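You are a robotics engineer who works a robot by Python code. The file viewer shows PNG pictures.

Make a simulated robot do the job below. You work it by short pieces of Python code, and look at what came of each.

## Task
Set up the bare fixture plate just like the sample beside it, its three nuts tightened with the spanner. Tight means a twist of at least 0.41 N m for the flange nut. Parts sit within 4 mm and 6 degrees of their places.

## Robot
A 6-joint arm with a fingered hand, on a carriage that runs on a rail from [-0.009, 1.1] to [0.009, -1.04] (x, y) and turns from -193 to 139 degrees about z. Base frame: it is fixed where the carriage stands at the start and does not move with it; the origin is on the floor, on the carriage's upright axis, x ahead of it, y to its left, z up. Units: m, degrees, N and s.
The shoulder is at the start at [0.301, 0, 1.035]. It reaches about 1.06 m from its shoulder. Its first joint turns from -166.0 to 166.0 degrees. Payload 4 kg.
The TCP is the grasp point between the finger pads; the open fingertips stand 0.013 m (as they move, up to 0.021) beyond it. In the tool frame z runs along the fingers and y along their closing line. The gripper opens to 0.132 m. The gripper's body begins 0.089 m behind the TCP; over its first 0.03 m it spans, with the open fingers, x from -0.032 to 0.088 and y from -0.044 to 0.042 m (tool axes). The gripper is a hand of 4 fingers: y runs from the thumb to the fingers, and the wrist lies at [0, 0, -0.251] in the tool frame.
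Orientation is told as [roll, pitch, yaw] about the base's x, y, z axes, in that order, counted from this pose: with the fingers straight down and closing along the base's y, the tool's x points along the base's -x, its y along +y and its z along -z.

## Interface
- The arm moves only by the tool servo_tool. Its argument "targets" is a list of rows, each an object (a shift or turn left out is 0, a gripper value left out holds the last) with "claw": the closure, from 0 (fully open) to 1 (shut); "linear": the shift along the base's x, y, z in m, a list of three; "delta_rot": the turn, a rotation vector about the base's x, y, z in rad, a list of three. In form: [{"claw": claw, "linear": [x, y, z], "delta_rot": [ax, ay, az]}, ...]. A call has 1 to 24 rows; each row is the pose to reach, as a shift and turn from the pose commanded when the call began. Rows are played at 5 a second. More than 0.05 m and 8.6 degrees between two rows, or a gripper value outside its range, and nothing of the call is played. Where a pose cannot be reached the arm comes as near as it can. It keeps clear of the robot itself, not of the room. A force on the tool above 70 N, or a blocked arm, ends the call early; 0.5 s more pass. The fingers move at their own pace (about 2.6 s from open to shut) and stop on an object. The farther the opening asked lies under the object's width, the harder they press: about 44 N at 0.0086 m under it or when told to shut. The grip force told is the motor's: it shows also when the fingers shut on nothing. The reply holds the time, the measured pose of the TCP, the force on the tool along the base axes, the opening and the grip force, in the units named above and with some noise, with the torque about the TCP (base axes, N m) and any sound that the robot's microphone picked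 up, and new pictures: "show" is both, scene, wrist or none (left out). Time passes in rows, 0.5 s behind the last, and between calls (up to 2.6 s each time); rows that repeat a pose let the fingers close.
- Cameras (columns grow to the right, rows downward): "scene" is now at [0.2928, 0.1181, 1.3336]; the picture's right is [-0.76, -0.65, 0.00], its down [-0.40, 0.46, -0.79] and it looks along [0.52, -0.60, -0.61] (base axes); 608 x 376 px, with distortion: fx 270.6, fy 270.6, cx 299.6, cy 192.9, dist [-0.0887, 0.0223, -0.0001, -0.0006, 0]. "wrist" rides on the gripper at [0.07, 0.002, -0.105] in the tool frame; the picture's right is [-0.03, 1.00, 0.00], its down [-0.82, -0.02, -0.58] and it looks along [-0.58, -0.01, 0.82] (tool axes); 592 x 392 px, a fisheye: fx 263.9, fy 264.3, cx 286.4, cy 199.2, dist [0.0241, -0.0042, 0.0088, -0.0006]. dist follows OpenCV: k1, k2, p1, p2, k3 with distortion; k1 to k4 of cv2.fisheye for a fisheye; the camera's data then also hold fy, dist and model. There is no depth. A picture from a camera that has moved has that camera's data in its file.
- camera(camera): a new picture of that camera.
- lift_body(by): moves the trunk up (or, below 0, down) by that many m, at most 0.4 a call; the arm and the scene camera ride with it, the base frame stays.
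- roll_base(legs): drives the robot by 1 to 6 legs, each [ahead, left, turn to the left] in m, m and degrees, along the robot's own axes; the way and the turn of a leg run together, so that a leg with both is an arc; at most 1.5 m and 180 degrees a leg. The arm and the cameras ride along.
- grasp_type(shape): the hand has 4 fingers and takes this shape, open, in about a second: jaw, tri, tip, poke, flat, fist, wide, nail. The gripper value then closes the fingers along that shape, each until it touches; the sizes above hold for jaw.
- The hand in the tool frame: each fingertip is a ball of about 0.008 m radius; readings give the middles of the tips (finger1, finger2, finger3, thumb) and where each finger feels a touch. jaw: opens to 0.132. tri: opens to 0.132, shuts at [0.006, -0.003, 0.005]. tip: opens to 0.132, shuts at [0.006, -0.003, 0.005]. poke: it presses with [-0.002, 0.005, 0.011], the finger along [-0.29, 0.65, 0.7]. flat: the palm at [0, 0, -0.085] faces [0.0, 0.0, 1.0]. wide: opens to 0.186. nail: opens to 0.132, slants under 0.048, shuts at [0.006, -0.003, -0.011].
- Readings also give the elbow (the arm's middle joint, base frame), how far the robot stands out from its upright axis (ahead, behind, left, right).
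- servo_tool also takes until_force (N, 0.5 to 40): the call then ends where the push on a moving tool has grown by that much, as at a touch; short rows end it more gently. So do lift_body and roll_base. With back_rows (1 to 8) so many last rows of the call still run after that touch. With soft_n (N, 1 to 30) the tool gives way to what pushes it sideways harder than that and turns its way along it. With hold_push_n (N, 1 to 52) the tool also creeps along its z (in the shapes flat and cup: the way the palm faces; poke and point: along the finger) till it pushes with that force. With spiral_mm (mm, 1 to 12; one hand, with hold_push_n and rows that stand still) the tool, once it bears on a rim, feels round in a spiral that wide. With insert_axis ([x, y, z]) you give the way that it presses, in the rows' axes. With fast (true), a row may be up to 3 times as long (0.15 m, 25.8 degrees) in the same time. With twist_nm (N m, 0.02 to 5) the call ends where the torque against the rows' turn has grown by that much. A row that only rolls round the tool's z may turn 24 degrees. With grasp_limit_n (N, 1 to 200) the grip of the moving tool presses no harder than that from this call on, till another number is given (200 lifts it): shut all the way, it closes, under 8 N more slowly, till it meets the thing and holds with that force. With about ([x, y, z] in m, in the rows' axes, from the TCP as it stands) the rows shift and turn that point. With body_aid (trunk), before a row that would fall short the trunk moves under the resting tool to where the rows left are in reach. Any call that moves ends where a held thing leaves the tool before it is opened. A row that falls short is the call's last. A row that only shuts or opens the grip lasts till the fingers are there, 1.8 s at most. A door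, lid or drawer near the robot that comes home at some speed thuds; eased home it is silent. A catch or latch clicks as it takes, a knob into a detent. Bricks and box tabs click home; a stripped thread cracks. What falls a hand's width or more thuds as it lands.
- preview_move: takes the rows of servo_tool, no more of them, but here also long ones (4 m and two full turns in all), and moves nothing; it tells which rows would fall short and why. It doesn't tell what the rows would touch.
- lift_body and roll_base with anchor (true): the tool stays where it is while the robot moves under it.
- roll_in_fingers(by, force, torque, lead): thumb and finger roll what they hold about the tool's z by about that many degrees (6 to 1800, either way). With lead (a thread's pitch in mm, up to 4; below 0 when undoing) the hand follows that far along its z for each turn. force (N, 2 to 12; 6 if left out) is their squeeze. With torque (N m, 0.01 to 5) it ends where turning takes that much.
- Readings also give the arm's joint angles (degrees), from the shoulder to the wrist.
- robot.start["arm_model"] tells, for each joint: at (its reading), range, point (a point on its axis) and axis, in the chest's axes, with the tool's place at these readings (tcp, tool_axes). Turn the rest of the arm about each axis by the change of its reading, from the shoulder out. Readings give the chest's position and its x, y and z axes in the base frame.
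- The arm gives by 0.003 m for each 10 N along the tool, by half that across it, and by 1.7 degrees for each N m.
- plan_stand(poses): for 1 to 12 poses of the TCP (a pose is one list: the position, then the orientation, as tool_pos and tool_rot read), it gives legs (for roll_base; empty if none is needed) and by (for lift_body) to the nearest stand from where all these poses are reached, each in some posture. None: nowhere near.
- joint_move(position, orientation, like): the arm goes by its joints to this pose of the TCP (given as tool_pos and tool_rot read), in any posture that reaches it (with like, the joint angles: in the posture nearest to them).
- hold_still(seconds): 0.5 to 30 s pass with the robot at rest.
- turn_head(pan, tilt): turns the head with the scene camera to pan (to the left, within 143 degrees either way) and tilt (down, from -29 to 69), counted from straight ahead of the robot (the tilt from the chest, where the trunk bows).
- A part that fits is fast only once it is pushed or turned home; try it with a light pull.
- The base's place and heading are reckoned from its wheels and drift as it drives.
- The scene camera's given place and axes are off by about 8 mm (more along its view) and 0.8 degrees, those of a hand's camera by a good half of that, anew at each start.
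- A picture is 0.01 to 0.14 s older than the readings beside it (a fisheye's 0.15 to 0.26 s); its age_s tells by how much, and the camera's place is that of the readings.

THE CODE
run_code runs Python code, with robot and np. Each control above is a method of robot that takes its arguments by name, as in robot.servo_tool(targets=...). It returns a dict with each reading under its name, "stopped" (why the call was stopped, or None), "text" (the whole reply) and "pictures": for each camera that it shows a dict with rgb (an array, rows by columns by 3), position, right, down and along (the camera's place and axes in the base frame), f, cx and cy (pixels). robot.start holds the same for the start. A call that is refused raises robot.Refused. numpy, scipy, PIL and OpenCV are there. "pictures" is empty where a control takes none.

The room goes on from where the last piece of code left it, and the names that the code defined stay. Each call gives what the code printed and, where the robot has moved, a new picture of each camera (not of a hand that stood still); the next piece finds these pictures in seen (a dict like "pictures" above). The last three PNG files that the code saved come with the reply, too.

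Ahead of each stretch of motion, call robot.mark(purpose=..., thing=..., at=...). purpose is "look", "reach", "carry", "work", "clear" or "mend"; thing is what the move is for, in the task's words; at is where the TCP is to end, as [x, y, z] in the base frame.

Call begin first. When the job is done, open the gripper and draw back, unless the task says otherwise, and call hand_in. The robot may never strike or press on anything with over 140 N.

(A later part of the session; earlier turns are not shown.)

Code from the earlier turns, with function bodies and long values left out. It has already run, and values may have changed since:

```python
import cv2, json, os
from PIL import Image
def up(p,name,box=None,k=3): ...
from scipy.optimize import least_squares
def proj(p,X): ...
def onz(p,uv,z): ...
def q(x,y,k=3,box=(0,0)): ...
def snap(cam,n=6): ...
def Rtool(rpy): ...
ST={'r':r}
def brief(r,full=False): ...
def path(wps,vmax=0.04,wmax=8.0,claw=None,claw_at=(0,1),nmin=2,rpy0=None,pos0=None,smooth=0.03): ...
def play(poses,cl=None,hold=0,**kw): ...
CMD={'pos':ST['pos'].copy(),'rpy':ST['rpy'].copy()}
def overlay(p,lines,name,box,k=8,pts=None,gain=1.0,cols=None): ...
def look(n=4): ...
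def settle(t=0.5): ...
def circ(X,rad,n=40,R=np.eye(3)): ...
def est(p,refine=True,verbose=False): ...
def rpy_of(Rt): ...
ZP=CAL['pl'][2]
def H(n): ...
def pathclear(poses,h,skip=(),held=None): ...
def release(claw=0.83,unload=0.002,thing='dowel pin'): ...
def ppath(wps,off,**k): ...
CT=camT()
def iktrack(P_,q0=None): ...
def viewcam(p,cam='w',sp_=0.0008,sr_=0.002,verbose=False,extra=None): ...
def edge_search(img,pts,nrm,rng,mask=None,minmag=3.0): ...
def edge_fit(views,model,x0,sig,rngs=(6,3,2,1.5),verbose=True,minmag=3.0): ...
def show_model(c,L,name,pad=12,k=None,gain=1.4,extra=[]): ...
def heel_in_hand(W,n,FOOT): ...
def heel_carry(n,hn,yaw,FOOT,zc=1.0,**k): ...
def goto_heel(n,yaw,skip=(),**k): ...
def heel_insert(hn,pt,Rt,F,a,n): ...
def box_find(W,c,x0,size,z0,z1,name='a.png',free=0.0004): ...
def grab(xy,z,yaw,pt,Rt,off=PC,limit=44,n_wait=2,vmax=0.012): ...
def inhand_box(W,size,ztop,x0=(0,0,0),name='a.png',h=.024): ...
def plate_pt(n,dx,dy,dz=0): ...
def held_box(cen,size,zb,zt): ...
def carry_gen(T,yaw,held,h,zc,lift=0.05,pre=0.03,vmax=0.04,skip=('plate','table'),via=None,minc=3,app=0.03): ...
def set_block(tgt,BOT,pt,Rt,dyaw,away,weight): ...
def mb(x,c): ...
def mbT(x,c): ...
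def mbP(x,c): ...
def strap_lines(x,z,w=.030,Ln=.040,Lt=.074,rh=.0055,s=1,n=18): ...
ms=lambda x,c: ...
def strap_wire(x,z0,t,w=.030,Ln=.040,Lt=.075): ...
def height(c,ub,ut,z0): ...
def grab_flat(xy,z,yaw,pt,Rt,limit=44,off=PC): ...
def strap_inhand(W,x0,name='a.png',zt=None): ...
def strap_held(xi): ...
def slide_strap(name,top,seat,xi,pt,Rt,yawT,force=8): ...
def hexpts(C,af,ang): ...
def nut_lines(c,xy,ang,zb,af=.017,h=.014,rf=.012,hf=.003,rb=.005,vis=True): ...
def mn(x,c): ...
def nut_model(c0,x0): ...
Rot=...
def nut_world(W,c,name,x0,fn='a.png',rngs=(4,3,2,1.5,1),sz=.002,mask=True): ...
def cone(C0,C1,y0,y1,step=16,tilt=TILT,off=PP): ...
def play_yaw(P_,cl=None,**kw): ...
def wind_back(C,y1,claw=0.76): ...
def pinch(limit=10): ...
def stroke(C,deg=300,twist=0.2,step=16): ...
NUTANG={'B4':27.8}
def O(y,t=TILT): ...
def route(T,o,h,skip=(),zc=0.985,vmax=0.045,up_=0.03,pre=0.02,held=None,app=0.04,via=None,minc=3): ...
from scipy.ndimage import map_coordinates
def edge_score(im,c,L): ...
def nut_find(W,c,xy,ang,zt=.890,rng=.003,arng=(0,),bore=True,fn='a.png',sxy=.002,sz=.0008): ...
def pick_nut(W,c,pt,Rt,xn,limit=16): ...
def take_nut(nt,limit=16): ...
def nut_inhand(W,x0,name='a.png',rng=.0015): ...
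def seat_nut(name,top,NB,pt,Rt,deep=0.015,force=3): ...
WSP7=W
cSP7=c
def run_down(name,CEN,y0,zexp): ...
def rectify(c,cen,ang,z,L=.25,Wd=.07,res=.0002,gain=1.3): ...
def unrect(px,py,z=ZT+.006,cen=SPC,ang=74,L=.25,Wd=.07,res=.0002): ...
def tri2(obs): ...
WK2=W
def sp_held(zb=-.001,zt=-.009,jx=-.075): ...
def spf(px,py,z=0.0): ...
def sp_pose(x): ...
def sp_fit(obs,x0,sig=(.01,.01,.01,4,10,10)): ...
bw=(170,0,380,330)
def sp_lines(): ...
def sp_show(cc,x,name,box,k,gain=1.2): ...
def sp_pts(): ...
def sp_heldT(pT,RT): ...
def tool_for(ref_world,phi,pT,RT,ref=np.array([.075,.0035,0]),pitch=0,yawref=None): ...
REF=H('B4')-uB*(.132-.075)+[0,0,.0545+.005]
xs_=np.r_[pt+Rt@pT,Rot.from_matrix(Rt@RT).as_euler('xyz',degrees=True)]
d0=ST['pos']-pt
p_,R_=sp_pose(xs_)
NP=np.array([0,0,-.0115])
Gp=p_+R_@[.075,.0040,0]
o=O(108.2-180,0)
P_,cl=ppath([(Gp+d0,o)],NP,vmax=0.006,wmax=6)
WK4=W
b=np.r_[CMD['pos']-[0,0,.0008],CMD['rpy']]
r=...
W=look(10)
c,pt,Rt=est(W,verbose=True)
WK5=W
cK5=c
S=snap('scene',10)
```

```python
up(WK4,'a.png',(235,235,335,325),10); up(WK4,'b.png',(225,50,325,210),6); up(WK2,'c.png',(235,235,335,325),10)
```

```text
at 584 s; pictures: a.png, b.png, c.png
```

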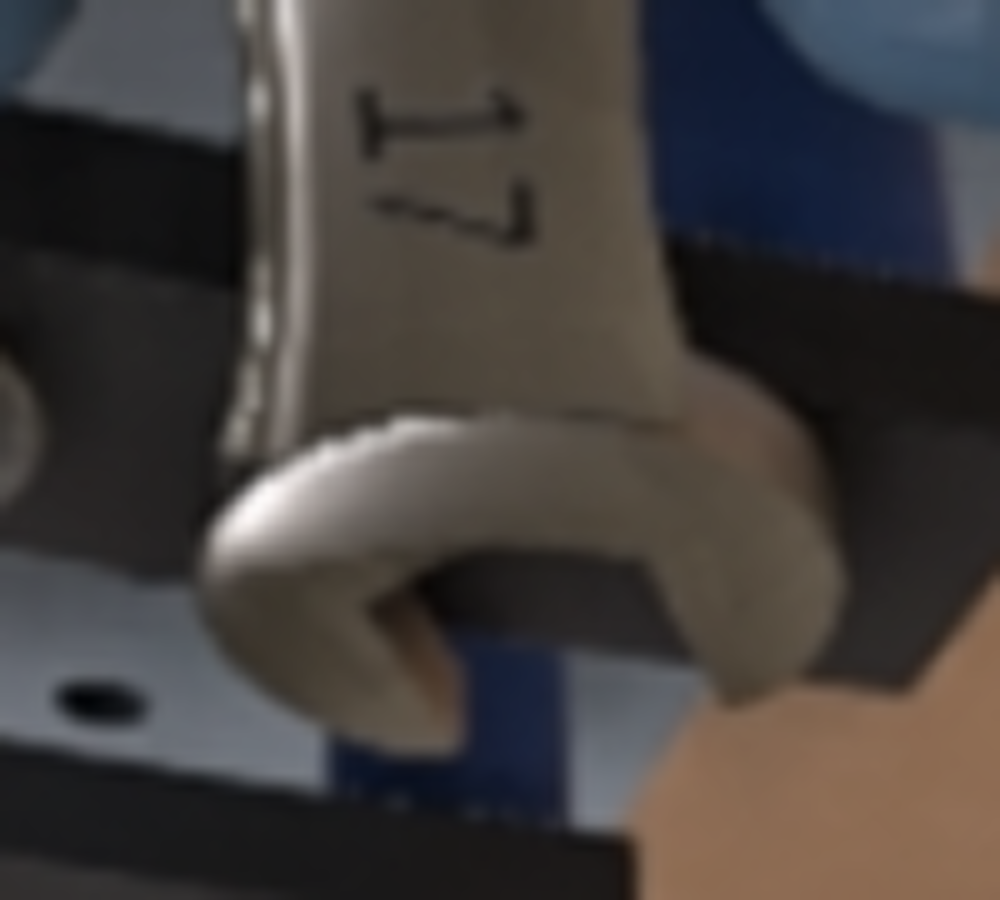

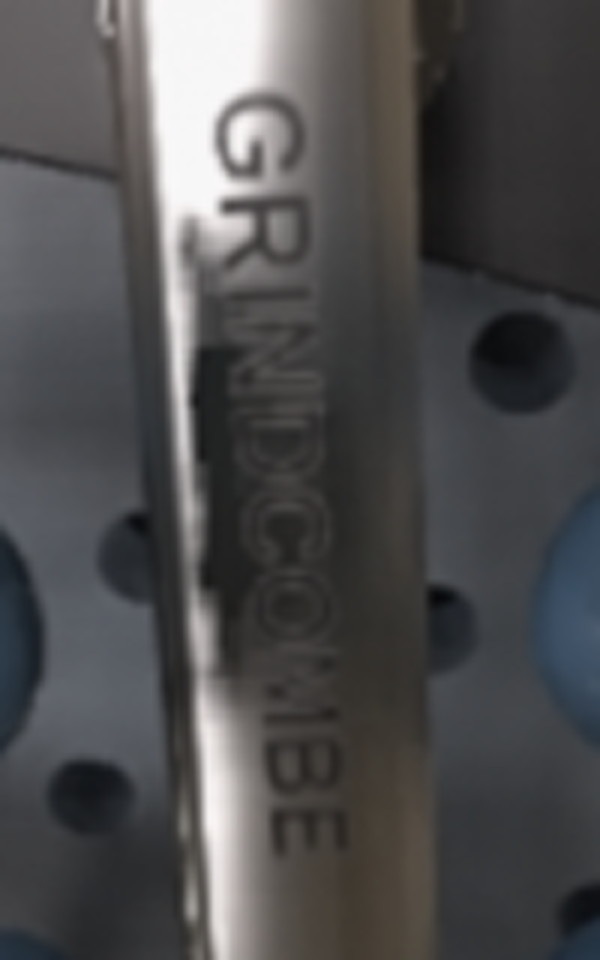

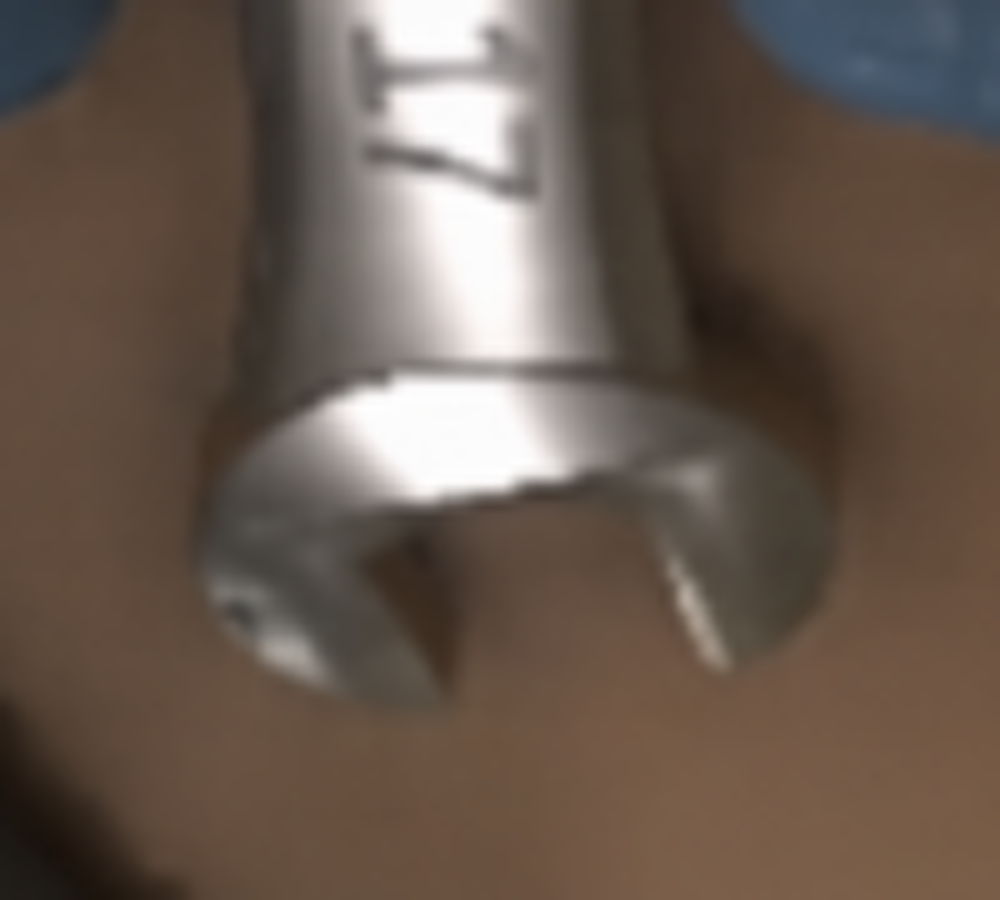

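```python
def camT_with(W): cT=dict(CT); cT['rgb']=W['rgb']; return cT
def dark(W):
    g=np.log(W['rgb'].astype(np.float32).mean(2)+8); return np.clip(cv2.morphologyEx(g,cv2.MORPH_CLOSE,np.ones((5,5),np.uint8))-g,0,.45)
def onT(u,z): return onz(CT,np.array(u,float).reshape(-1,2),z)
bj=(235,235,335,325)
ZH=-.0090; ZJ=-.0097
tU=onT(q(447,700,10,bj),ZJ+.0005)[0]; tL=onT(q(730,670,10,bj),ZJ+.0005)[0]
# jaw flats in the on-table picture
fU=onT([q(352,560,10,bj)[0],q(445,695,10,bj)[0]] if np.ndim(q(1,1,10,bj))==2 else [q(352,560,10,bj),q(445,695,10,bj)],ZJ)
fL=onT([np.ravel(q(645,505,10,bj)),np.ravel(q(722,665,10,bj))],ZJ+.0005)
print(tU,tL,fU,fL)
for f_ in(fU,fL): d=f_[0]-f_[1]; print(np.degrees(np.arctan2(d[1],d[0])))
def rectT(W,z,x0=-.10,x1=.07,res=.00015,w=.03,pose=None,gain=1.4):
    s=np.arange(x0,x1,res); t=np.arange(-w,w,res); G=np.stack(np.broadcast_arrays(s[None,:],t[:,None],z),-1).reshape(-1,3)
    if pose is not None: G=pose[0]+G@pose[1].T
    uv=proj(CT,G).reshape(len(t),len(s),2).astype(np.float32)
    return cv2.remap(np.clip(W['rgb']*gain,0,255).astype(np.uint8),uv[...,0],uv[...,1],cv2.INTER_CUBIC)
Image.fromarray(np.vstack([rectT(WK2,ZJ),rectT(WK5,-.0145)])).save('a.png')
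D2=dark(WK2); D5=dark(WK5); Image.fromarray(cv2.resize((np.hstack([D2[40:320,230:330],D5[40:320,230:330]])*560).astype(np.uint8),None,fx=3.5,fy=3.5)).save('b.png')
```

```text
[-0.0877 -0.0022 -0.0092] [-0.0846  0.016  -0.0092] [[-0.0707 -0.0072 -0.0097]
 [-0.0863 -0.0023 -0.0097]] [[-0.066   0.0104 -0.0092]
 [-0.0839  0.0155 -0.0092]]
-17.47598698850486
-15.888934365399713
at 584 s; pictures: a.png, b.png
```

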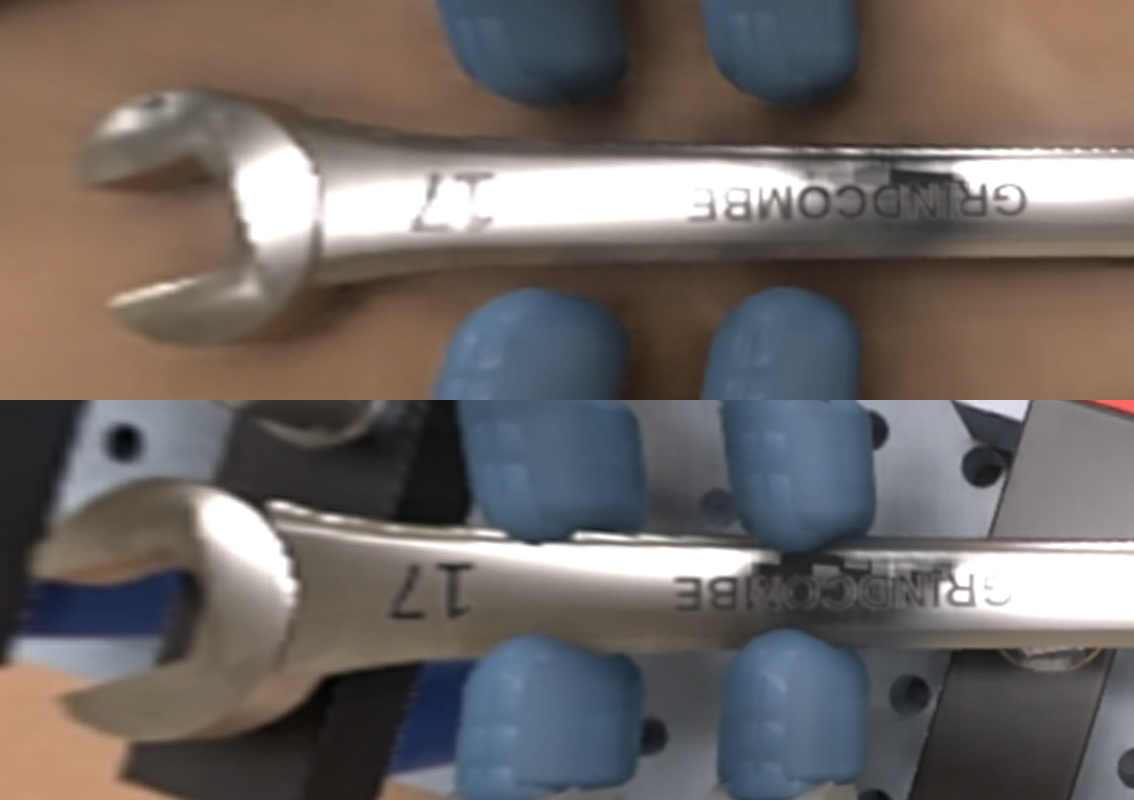

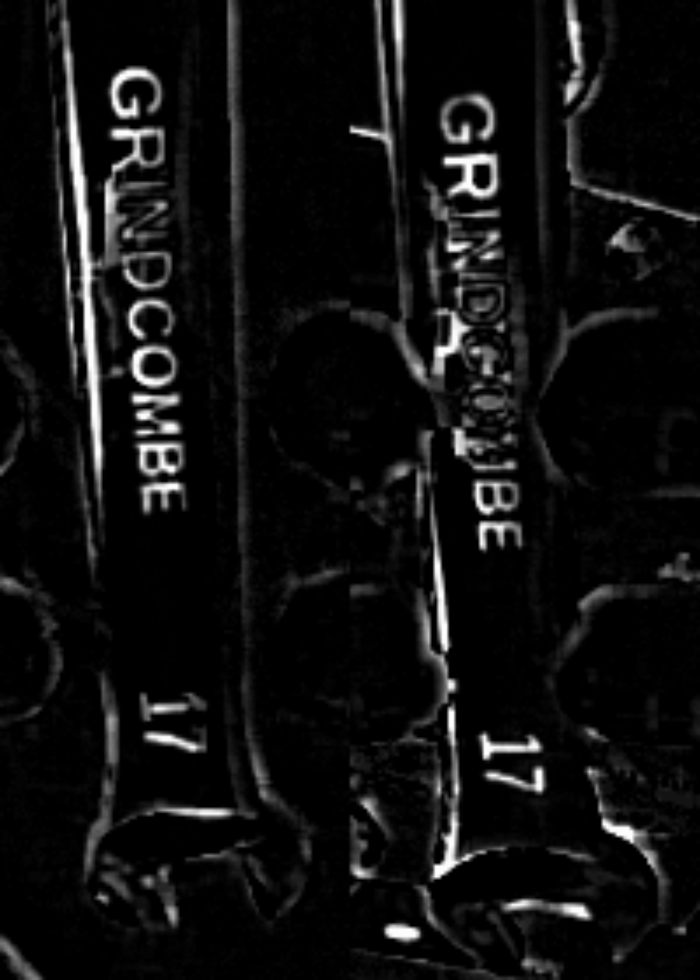

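```python
from scipy.optimize import minimize
from scipy.ndimage import gaussian_filter
JA=np.radians(-15.5); uJ=np.array([np.cos(JA),np.sin(JA),0]); vJ=np.array([-uJ[1],uJ[0],0]); SEAT=np.array([-.0741,.0035,ZJ]); HC=np.array([-.0711,.0026,ZJ+.0008])
def patch(x0,x1,y0=-.0045,y1=.0055): 
    g=np.array([[x,y,ZH] for x in np.arange(x0,x1,.00025) for y in np.arange(y0,y1,.00025)]); return g
PATCH=[patch(.043,.055),patch(.002,.0125),patch(-.040,-.0245,-.005,.006)]
def samp(D,X): return map_coordinates(D,proj(CT,X)[:,::-1].T,order=1)
D2s=gaussian_filter(D2,.6); TPL=[samp(D2s,p_) for p_ in PATCH]
def kpose(x): R=Rot.from_rotvec(np.radians(x[3:])).as_matrix(); c0=np.array([0,0,ZH]); return c0+np.array(x[:3])*.001-R@c0,R
def head_lines():
    t1=np.radians(np.linspace(-143,-85,14)); t2=np.radians(np.linspace(75,128,14))
    L=[HC+.0191*np.c_[np.cos(t),np.sin(t),0*t] for t in(t1,t2)]
    L.append(np.linspace(SEAT+.003*uJ+.0089*vJ,SEAT-.011*uJ+.0089*vJ,10))
    L.append(np.linspace(SEAT+.003*uJ-.0089*vJ,SEAT-.012*uJ-.0089*vJ,10))
    return L
def k_show(W,x,name='a.png',box=(235,235,335,325),k=10,extra=[]):
    p_,R_=kpose(x); return overlay(camT_with(W),[proj(CT,p_+l@R_.T) for l in head_lines()]+extra,name,box,k,gain=1.35)
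def k_fit(W,x0,rng=3,sig=(1.5,1.5,2,1.5,2,1.5)):
    D=gaussian_filter(dark(W),.6); x=np.array(x0,float); im=W['rgb'].astype(np.float32)
    for it,rg in enumerate((rng,1.5,1)):
        p_,R_=kpose(x); ob=[]
        for P,T_ in zip(PATCH,TPL):
            uv=proj(CT,p_+P@R_.T); ncc=lambda d: -np.corrcoef(map_coordinates(D,(uv+d)[:,::-1].T,order=1),T_)[0,1]
            g=np.arange(-rg,rg+.01,.5); d0=min((ncc(np.array([a,b])),a,b) for a in g for b in g); o=minimize(ncc,d0[1:],method='Nelder-Mead',options=dict(initial_simplex=np.array(d0[1:])+[[0,0],[.3,0],[0,.3]],xatol=.02))
            ob.append((P.mean(0),proj(CT,np.array([p_+R_@P.mean(0)]))[0]+o.x,-o.fun))
        HL=head_lines()[:3]; U=[proj(CT,p_+l@R_.T) for l in HL]; N=np.vstack([np.c_[-d[:,1],d[:,0]]/np.linalg.norm(d,axis=1)[:,None] for d in[np.gradient(u,axis=0) for u in U]]); Q,ok=edge_search(im,np.vstack(U),N,rg,None,3.0); HP=np.vstack(HL)
        def f(x):
            p_,R_=kpose(x)
            return np.r_[np.concatenate([(proj(CT,np.array([p_+R_@X]))[0]-u)/(.12 if s_>.6 else 2) for X,u,s_ in ob]),(((proj(CT,p_+HP@R_.T)-Q)*N).sum(1))[ok]/.6,(x-x0)/np.array(sig)]
        o=least_squares(f,x,loss='soft_l1'); x=o.x
    print('spanner in hand',np.round(x,2),'ncc',[round(s_,2) for _,_,s_ in ob],'res',np.round(o.fun[:6]*.12,2),'edge',ok.sum(),round(np.median(np.abs(o.fun[6:-6]))*.6,2)); return x
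x2=k_fit(WK2,np.zeros(6)); k_show(WK2,x2,'a.png')
xk=k_fit(WK5,np.array([-2,-1.2,-5.5,0,-1.5,0]),rng=4); xk=k_fit(WK5,xk); k_show(WK5,xk,'b.png')
p_,R_=kpose(xk); print('seat top in tool',p_+R_@SEAT,'world above plate',(pt+Rt@(p_+R_@SEAT))-[0,0,ZP], 'handle top at stud',(pt+Rt@(p_+R_@[.057,0,ZH]))[2]-ZP)
```

```text
spanner in hand [-0.12 -0.03  0.18 -0.64 -0.78 -0.02] ncc [np.float64(1.0), np.float64(1.0), np.float64(1.0)] res [ 0.05  0.02 -0.04 -0.09 -0.09  0.56] edge 36 0.24
spanner in hand [-1.95 -1.43 -5.39 -1.92 -1.91 -0.2 ] ncc [np.float64(0.82), np.float64(0.93), np.float64(0.77)] res [-0.05  0.    0.14 -0.09 -0.02  0.82] edge 37 0.22
spanner in hand [-1.96 -1.43 -5.37 -2.04 -1.92 -0.2 ] ncc [np.float64(0.82), np.float64(0.93), np.float64(0.77)] res [-0.05  0.    0.14 -0.1  -0.02  0.81] edge 37 0.19
seat top in tool [-0.076   0.0023 -0.0177] world above plate [ 0.7785 -0.1241  0.0629] handle top at stud 0.0563453660959673
at 584 s; pictures: a.png, b.png
```

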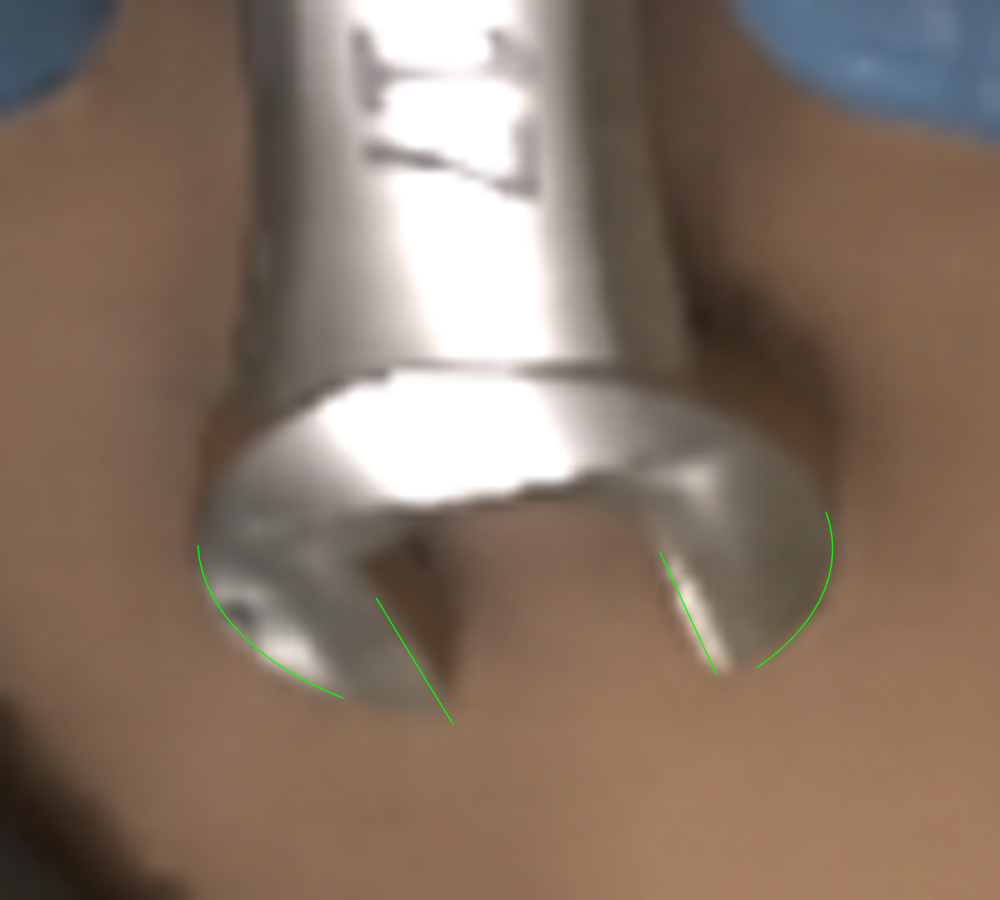

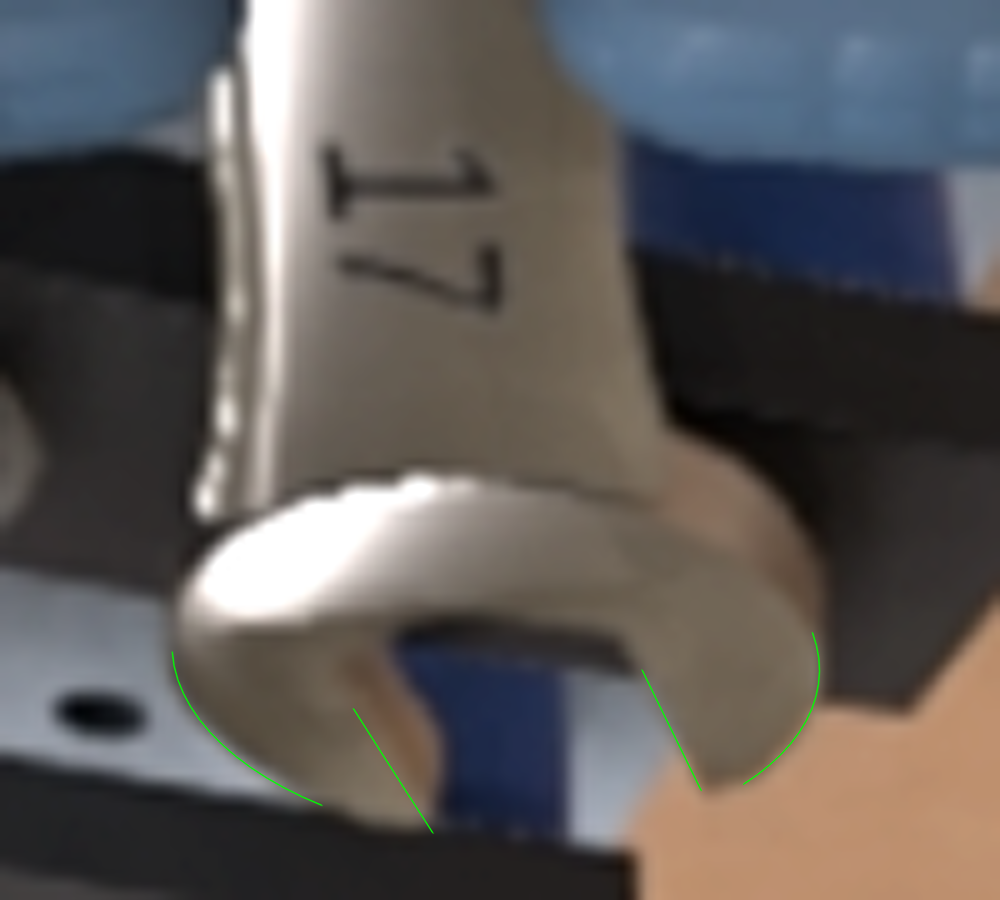

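```python
HC=np.array([-.0720,.0027,ZJ+.0008]); SEAT=np.array([-.0745,.0037,ZJ])
x2=k_fit(WK2,np.zeros(6))
x4=k_fit(WK4,np.array([-1.5,-.3,-3.3,0,0,0]),rng=4); x4=k_fit(WK4,x4); k_show(WK4,x4,'a.png')
c4_,pt4,Rt4=est(WK4); p_,R_=kpose(x4); print('resting: seat top',(pt4+Rt4@(p_+R_@SEAT))-[0,0,ZP],'handle at stud',(pt4+Rt4@(p_+R_@[.057,0,ZH]))[2]-ZP,'spanner z axis',Rt4@R_@[0,0,-1])
xk=k_fit(WK5,xk); xk=k_fit(WK5,xk); p_,R_=kpose(xk); print('seat top in tool',p_+R_@SEAT,'world',(pt+Rt@(p_+R_@SEAT))-[0,0,ZP], 'handle top at stud',(pt+Rt@(p_+R_@[.057,0,ZH]))[2]-ZP,Rt@R_@[0,0,-1])
def nut_side(W,c,name,ang0,zt,fn,arng=range(-12,13,3),mask=None):
    fix=[.0167,.0085,.0116,.0055]; m0=nut_model(c,np.r_[H(name)[:2],ang0,zt,fix])
    m=lambda x,c: [l for i,l in enumerate(m0(np.r_[x[:4],fix],c)) if i!=6]
    im=W['rgb'].astype(float).mean(2); g=np.arange(-.0015,.0016,.0005)
    best=max((edge_score(im,c,m([H(name)[0]+dx,H(name)[1]+dy,ang0+da,zt],c)),dx,dy,da) for dx in g for dy in g for da in arng)
    xn=edge_fit([(c,mask)],m,[H(name)[0]+best[1],H(name)[1]+best[2],ang0+best[3],zt],[.001,.001,5,.0005],rngs=(1.5,1.2,1)); print(name,'off',(xn[:2]-H(name)[:2])*1000,'ang',xn[2],'top',(xn[3]-ZP)*1000)
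    show_model(c,m(xn,c),fn,pad=10,gain=1.1); return xn
nut_side(WK5,cK5,'F4',43,ZP+.0638,'b.png'); nut_side(WSP7,cSP7,'B4',28,ZP+.0478,'c.png')
```

```text
spanner in hand [-0.07 -0.03  0.13 -0.39 -0.43  0.01] ncc [np.float64(1.0), np.float64(1.0), np.float64(1.0)] res [ 0.05  0.01 -0.05 -0.08 -0.11  0.28] edge 36 0.29
spanner in hand [-1.86 -0.02 -2.09  0.11 -0.28 -0.14] ncc [np.float64(0.93), np.float64(0.88), np.float64(0.73)] res [-0.03 -0.    0.16 -0.07 -0.11  0.55] edge 35 0.31
spanner in hand [-1.87 -0.02 -2.08  0.15 -0.29 -0.14] ncc [np.float64(0.93), np.float64(0.88), np.float64(0.73)] res [-0.04  0.    0.16 -0.08 -0.11  0.55] edge 35 0.31
resting: seat top [ 0.7801 -0.124   0.0592] handle at stud 0.05637939465639541 spanner z axis [-0.0022  0.0161  0.9999]
spanner in hand [-1.92 -1.45 -5.41 -2.15 -1.6  -0.13] ncc [np.float64(0.82), np.float64(0.93), np.float64(0.77)] res [-0.02  0.    0.09 -0.09 -0.12  0.53] edge 37 0.21
spanner in hand [-1.92 -1.45 -5.39 -2.17 -1.6  -0.13] ncc [np.float64(0.82), np.float64(0.93), np.float64(0.78)] res [-0.02  0.    0.09 -0.08 -0.13  0.52] edge 37 0.21
seat top in tool [-0.0764  0.0023 -0.0173] world [ 0.7787 -0.1245  0.0625] handle top at stud 0.05668150133567751 [-0.0467  0.0248  0.9986]
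edge fit n 69 med res 0.26
F4 off [0.2399 1.326 ] ang 46.48065254435419 top 64.2836939415098
edge fit n 56 med res 0.31
B4 off [ 0.0963 -0.567 ] ang 26.747870785928594 top 47.86840908097645
at 584 s; pictures: a.png, b.png, c.png
```

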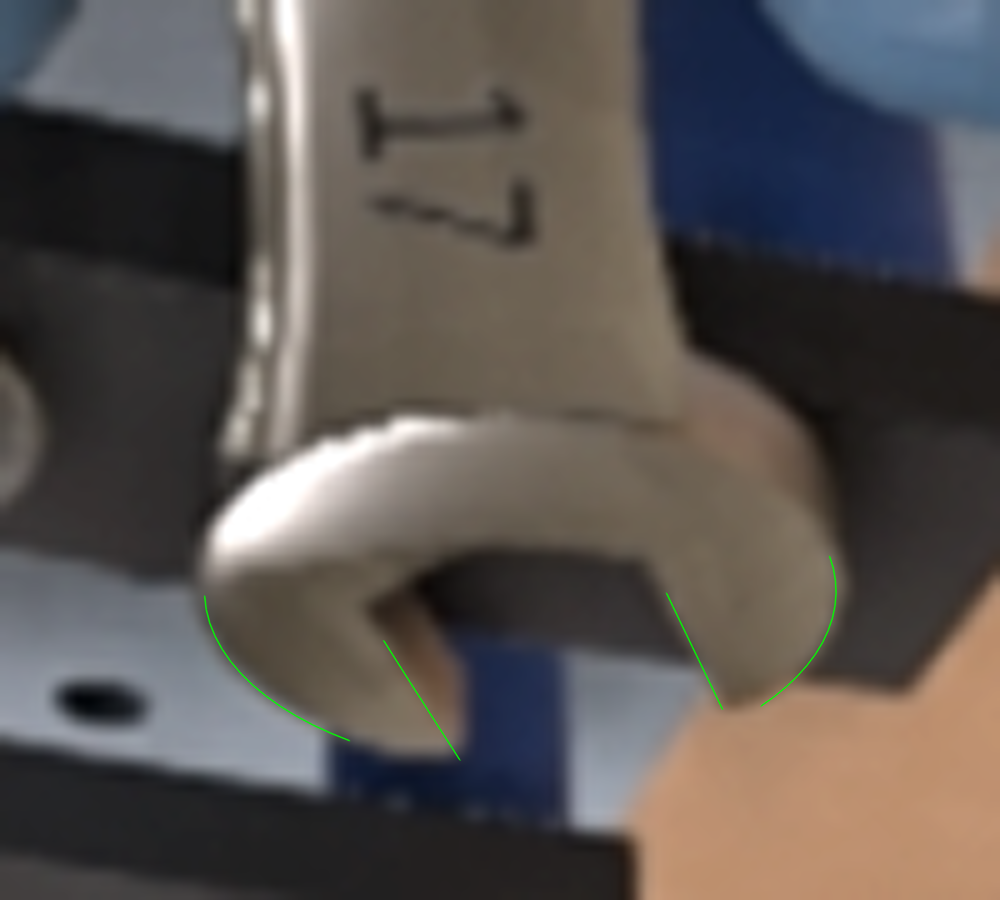

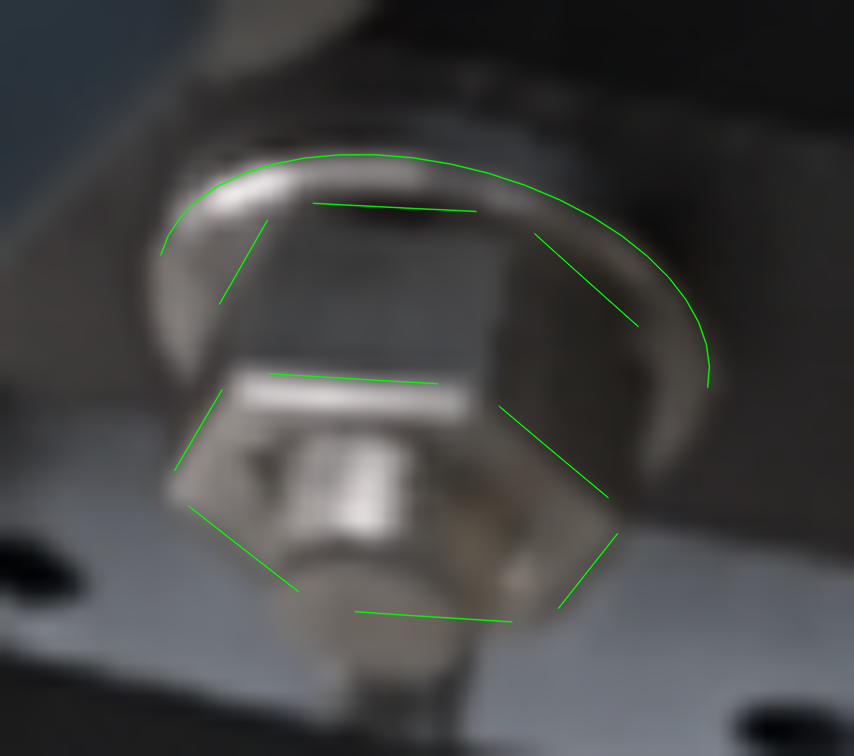

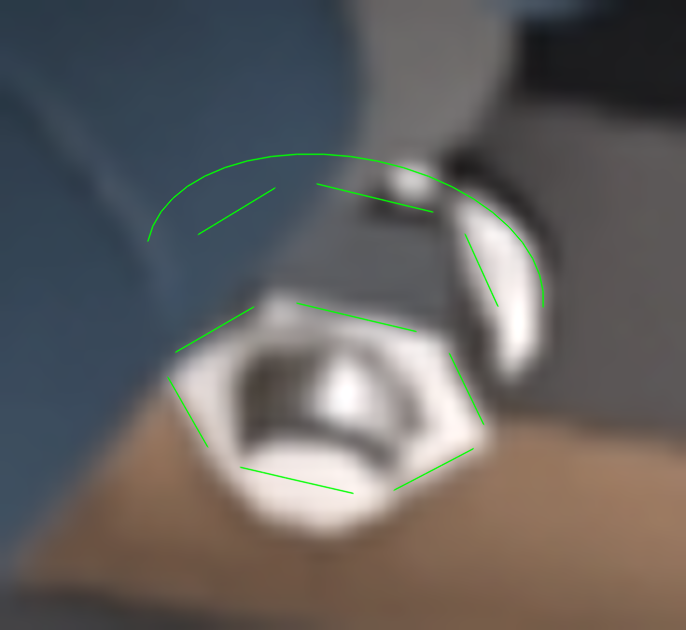

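```python
NUTANG.update(B4=27.3,F4=45.5,J4=39.0); STRAP={'B4':.036,'F4':.052,'J4':.044}
BIAS=np.array([0,0,.1,-.4,-.4,0])
def kp(xk): return kpose(np.array(xk)-BIAS*[0,0,0,1,1,0])
def sp_tool(seat,phi,xk,tilt=2.0):
    p_,R_=kpose(xk); _,Rb=kp(xk); R=Rtool([0,tilt,phi-180])@Rb.T
    o=np.array(rpy_of(R)); o[2]+=360*np.round((phi-180-o[2])/360)
    return np.array(seat)-R@(p_+R_@SEAT),o
def k_held(xk,jaw=True):
    g=[[s,t,z] for s in np.arange(-.05,.10,.008) for t in(-.008,0,.008) for z in(ZH,ZH+.005)]
    if jaw: g+=[[HC[0]+.019*np.cos(t),HC[1]+.019*np.sin(t),z] for t in np.radians(np.linspace(-160,130,16)) for z in(ZJ,ZJ+.007)]
    g+=[[.112+.0135*np.cos(t),.0135*np.sin(t),z] for t in np.linspace(0,6.28,10) for z in(ZH-.002,ZH+.007)]
    p_,R_=kpose(xk); g=p_+np.array(g)@R_.T; return np.c_[g,np.full(len(g),.0005)]
def U(a): return np.array([np.cos(np.radians(a)),np.sin(np.radians(a)),0])
def seat_pt(name,back,ax,dz=0): return H(name)+U(ax)*back+[0,0,STRAP[name]+.0127+dz]
AX=NUTANG['B4']+30; phi=AX-15.5
p_,R_=kpose(xk); s0=pt+Rt@(p_+R_@SEAT); d0=ST['pos']-pt
w=[(CMD['pos']+[0,0,.014],CMD['rpy']),sp_tool(np.r_[s0[:2]+[-.002,.02],ZP+.080],102,xk),sp_tool(seat_pt('B4',.027,AX,.028),phi+2,xk),sp_tool(seat_pt('B4',.027,AX,.012),phi,xk),sp_tool(seat_pt('B4',.027,AX),phi,xk)]
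P_,cl=path(w,vmax=0.022,wmax=7,smooth=0.012)
print(len(P_),pathclear(P_[1:],.014,('table',),k_held(xk)),iktrack(P_[::5]))
assert pathclear(P_[1:],.014,('table',),k_held(xk))[0][0]>1.5
robot.mark(purpose='carry',thing='spanner',at=list(sp_tool(seat_pt('B4',0,AX),phi,xk)[0]))
r=play(P_); r=settle(); brief(r,1)
W=look(8); c,pt,Rt=est(W,verbose=True); print(pt,rpy_of(Rt))
xk=k_fit(W,xk); up(np.clip(W['rgb']*1.3,0,255).astype(np.uint8),'a.png',(235,255,335,345),10)
p_,R_=kpose(xk); print('seat-target',(pt+Rt@(p_+R_@SEAT)-seat_pt('B4',.027,AX))*1000)
```

```text
14 [(4.9, 'held-sample'), (5.0, 'held-nutB4'), (5.0, 'held-sample')] [[-38.  30.  98.  -0.  53.  20.]
 [-40.  35.  86.   4.  58.  46.]
 [-43.  42.  73.   2.  62.  83.]]
t 588.1 | stopped None | tool_pos [0.8054, 0.0772, 0.9207] | tool_rot [-1.8, 3.2, -138.5] | ft_force [0.7, 0.3, -1.3] | wrist_torque [-0.02, 0.02, 0.02] | gripper_width 0.0106 | finger_force 40.1
    {'mean force': [0.19, -0.32, -1.1], 'touch': [[0.0181, 0.0077, -0.0129], [-0.0188, 0.0087, -0.0122], [-0.0193, -0.0103, -0.0122], [0.0181, -0.0104, -0.0131]]}
    tips [[0.0184, 0.0117, -0.013], [-0.0178, 0.0129, -0.0126], [-0.0183, -0.014, -0.0119], [0.0178, -0.0136, -0.0134]] q [-43.1, 44.7, 0.0, 72.6, 2.0, 59.4, 90.5]
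viewcam n 5 e [-0.12 -1.3  -0.26  0.58  0.29  0.63] rms 0.076
[0.8063 0.0761 0.9187] [  -1.9141    3.1021 -138.4246]
spanner in hand [-2.17 -1.05 -5.53 -1.89 -0.96 -0.24] ncc [np.float64(0.81), np.float64(0.84), np.float64(0.59)] res [-0.06 -0.02  0.16  0.   -0.03  0.06] edge 37 0.21
seat-target [ 0.9964 -1.189  -2.1484]
at 588 s; pictures: scene, wrist, a.png
```

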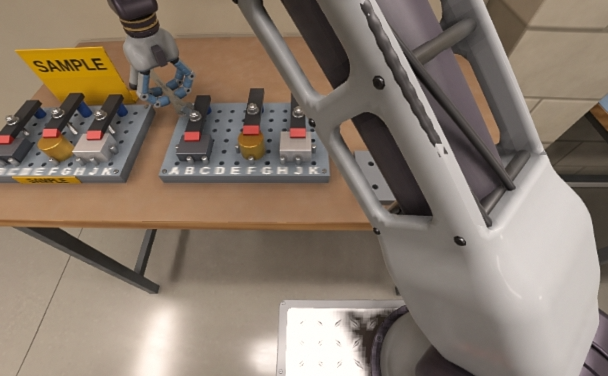

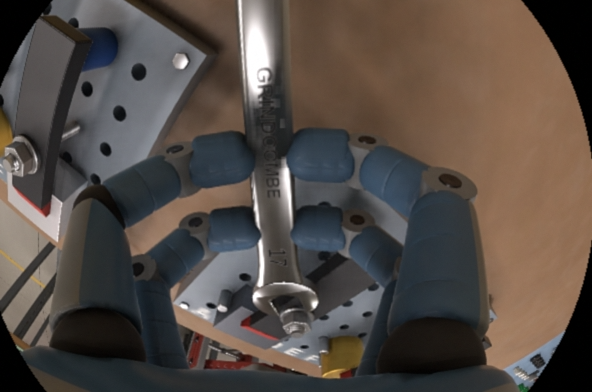

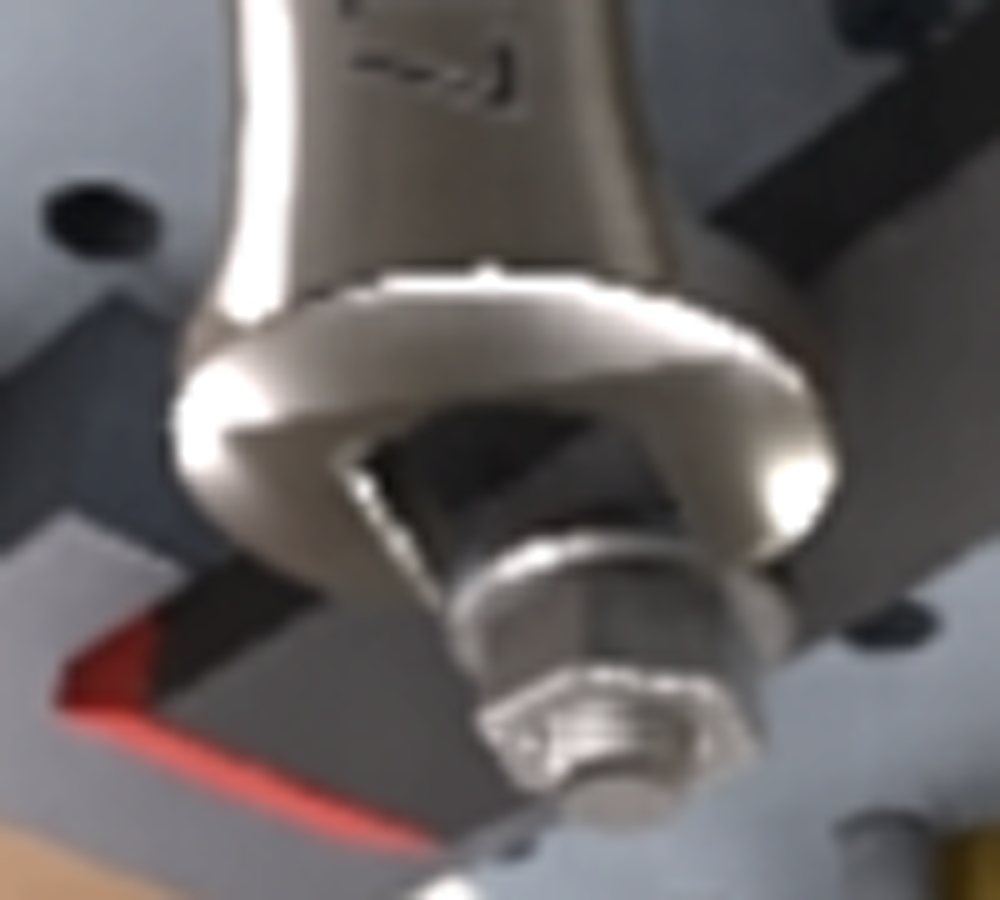

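```python
def jaw_report(W,c,pt,Rt,name,xk,ang0):
    xn=nut_side(W,c,name,ang0,ZP+STRAP[name]+.012,'b.png',arng=range(-6,7,2))
    p_,R_=kpose(xk); seat=pt+Rt@(p_+R_@SEAT); ax=Rt@R_@uJ; a=np.degrees(np.arctan2(ax[1],ax[0]))
    d=seat-np.r_[xn[:2],xn[3]-.012]; u=U(a); v=U(a+90)
    print('jaw axis %.1f nut axis %.1f | back %.1f side %.2f seat top over strap %.1f'%(a,a+((xn[2]+30-a+30)%60-30),d@u*1000,d@v*1000,d[2]*1000))
    k_show(W,xk,'a.png',(235,255,335,345),10,extra=[proj(c,hexpts([xn[0],xn[1],xn[3]],.017,xn[2])),proj(c,circ([xn[0],xn[1],xn[3]+.006],.0042))])
    return xn,seat,a
xn,seat,a=jaw_report(W,c,pt,Rt,'B4',xk,27.3)
c0_,pt0,Rt0=est(W,refine=False); print(pt0,ST['pos'])
```

```text
edge fit n 72 med res 0.19
B4 off [1.18   1.1434] ang 28.788851631214104 top 48.31743366386287
jaw axis 57.3 nut axis 58.8 | back 24.9 side -1.13 seat top over strap 10.3
[0.8053 0.0752 0.9192] [0.8054 0.0772 0.9207]
at 588 s; pictures: b.png, a.png
```

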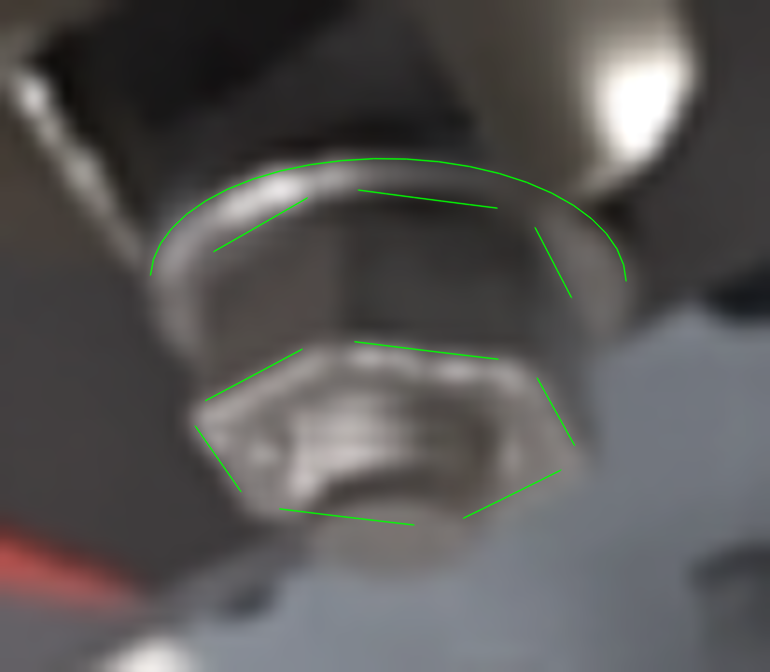

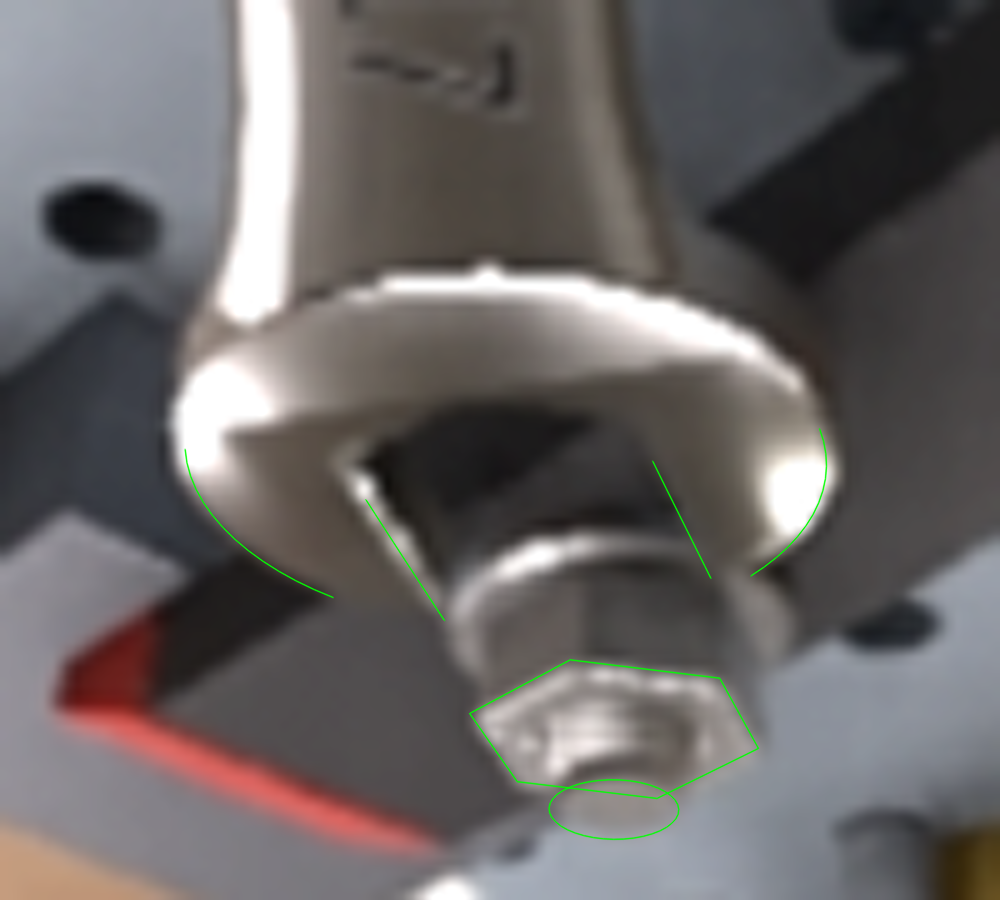

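```python
def move_seat(dseat,dyaw,xk,base=None):
    """commanded pose after shifting the jaw's seat by dseat and turning about it by dyaw"""
    p_,R_=kpose(xk); off=p_+R_@SEAT; b=np.r_[CMD['pos'],CMD['rpy']] if base is None else base
    o=b[3:]+[0,0,dyaw]; return np.r_[b[:3]+Rtool(b[3:])@off+dseat-Rtool(o)@off,o]
def slide_on(back,side,dz,dyaw,ax,xk,over=.002,force=6):
    u=U(ax); v=U(ax+90); bs_=[back-.001,back-.003]+list(np.arange(back-.005,-over,-.002))+[-over,-over]
    P_=np.array([move_seat(u*(b-back)-v*side+[0,0,dz],dyaw,xk) for b in bs_])
    r=play(P_,None,0,until_force=force); brief(r)
    if r['stopped']: CMD['rpy']=P_[-1][3:].copy()
    return r
robot.mark(purpose='work',thing='spanner',at=list(sp_tool(seat_pt('B4',0,AX),phi,xk)[0]))
r=slide_on(.0263,-.00125,.002,0.7,58,xk)
r=settle(); brief(r,1)
W=look(8); c,pt,Rt=est(W,verbose=True); print(pt,rpy_of(Rt))
xk=k_fit(W,xk); p_,R_=kpose(xk); seat=pt+Rt@(p_+R_@SEAT); d=seat-H('B4'); print('back',d@U(58)*1000,'side',d@U(148)*1000,'top over strap',(d[2]-.036)*1000)
k_show(W,xk,'a.png',(235,255,335,345),10,extra=[proj(c,hexpts(H('B4')+[0,0,.048],.017,28)),proj(c,circ(H('B4')+[0,0,.054],.0042))])
S=snap('scene',6); up(S,'b.png',(140,70,240,150),10)
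```

```text
t 591.5 | stopped None | tool_pos [0.7891, 0.054, 0.9231] | tool_rot [-2.0, 3.0, -137.8] | ft_force [1.1, 2.4, -1.5] | wrist_torque [-0.03, -0.01, -0.08] | gripper_width 0.0104 | finger_force 40.2
    {'touch': [[0.0173, 0.0072, -0.0114], [-0.019, 0.0093, -0.0122], [-0.0189, -0.0101, -0.012], [0.0182, -0.009, -0.013]], "joints allow a turn about the tool's z of": [80.0, -260.0]}
t 592.0 | stopped None | tool_pos [0.7891, 0.0539, 0.9231] | tool_rot [-2.0, 3.0, -137.8] | ft_force [1.5, 1.8, -1.5] | wrist_torque [-0.01, 0.01, -0.1] | gripper_width 0.0104 | finger_force 40.1
    {'mean force': [1.58, 2.66, -1.42], 'touch': [[0.0179, 0.0081, -0.0118], [-0.0187, 0.0089, -0.0128], [-0.0186, -0.0109, -0.0121], [0.0182, -0.0089, -0.0124]]}
    tips [[0.0176, 0.013, -0.0125], [-0.0181, 0.0131, -0.0124], [-0.0183, -0.014, -0.0119], [0.0178, -0.0136, -0.0134]] q [-42.6, 41.0, 0.0, 79.3, 2.3, 56.7, 89.0]
viewcam n 6 e [ 0.9  -0.42 -0.21  2.31  2.68 -0.58] rms 0.12
[0.7898 0.0546 0.9219] [  -1.9272    3.0738 -137.6764]
spanner in hand [-2.05 -0.95 -5.34 -0.97 -0.79 -0.08] ncc [np.float64(0.84), np.float64(0.86), np.float64(0.53)] res [-0.06 -0.02  0.17  0.01 -0.03  0.04] edge 37 0.21
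back -0.4921949025246436 side -0.12983900071557003 top over strap 13.362021977824803
at 592 s; pictures: scene, wrist, a.png, b.png
```

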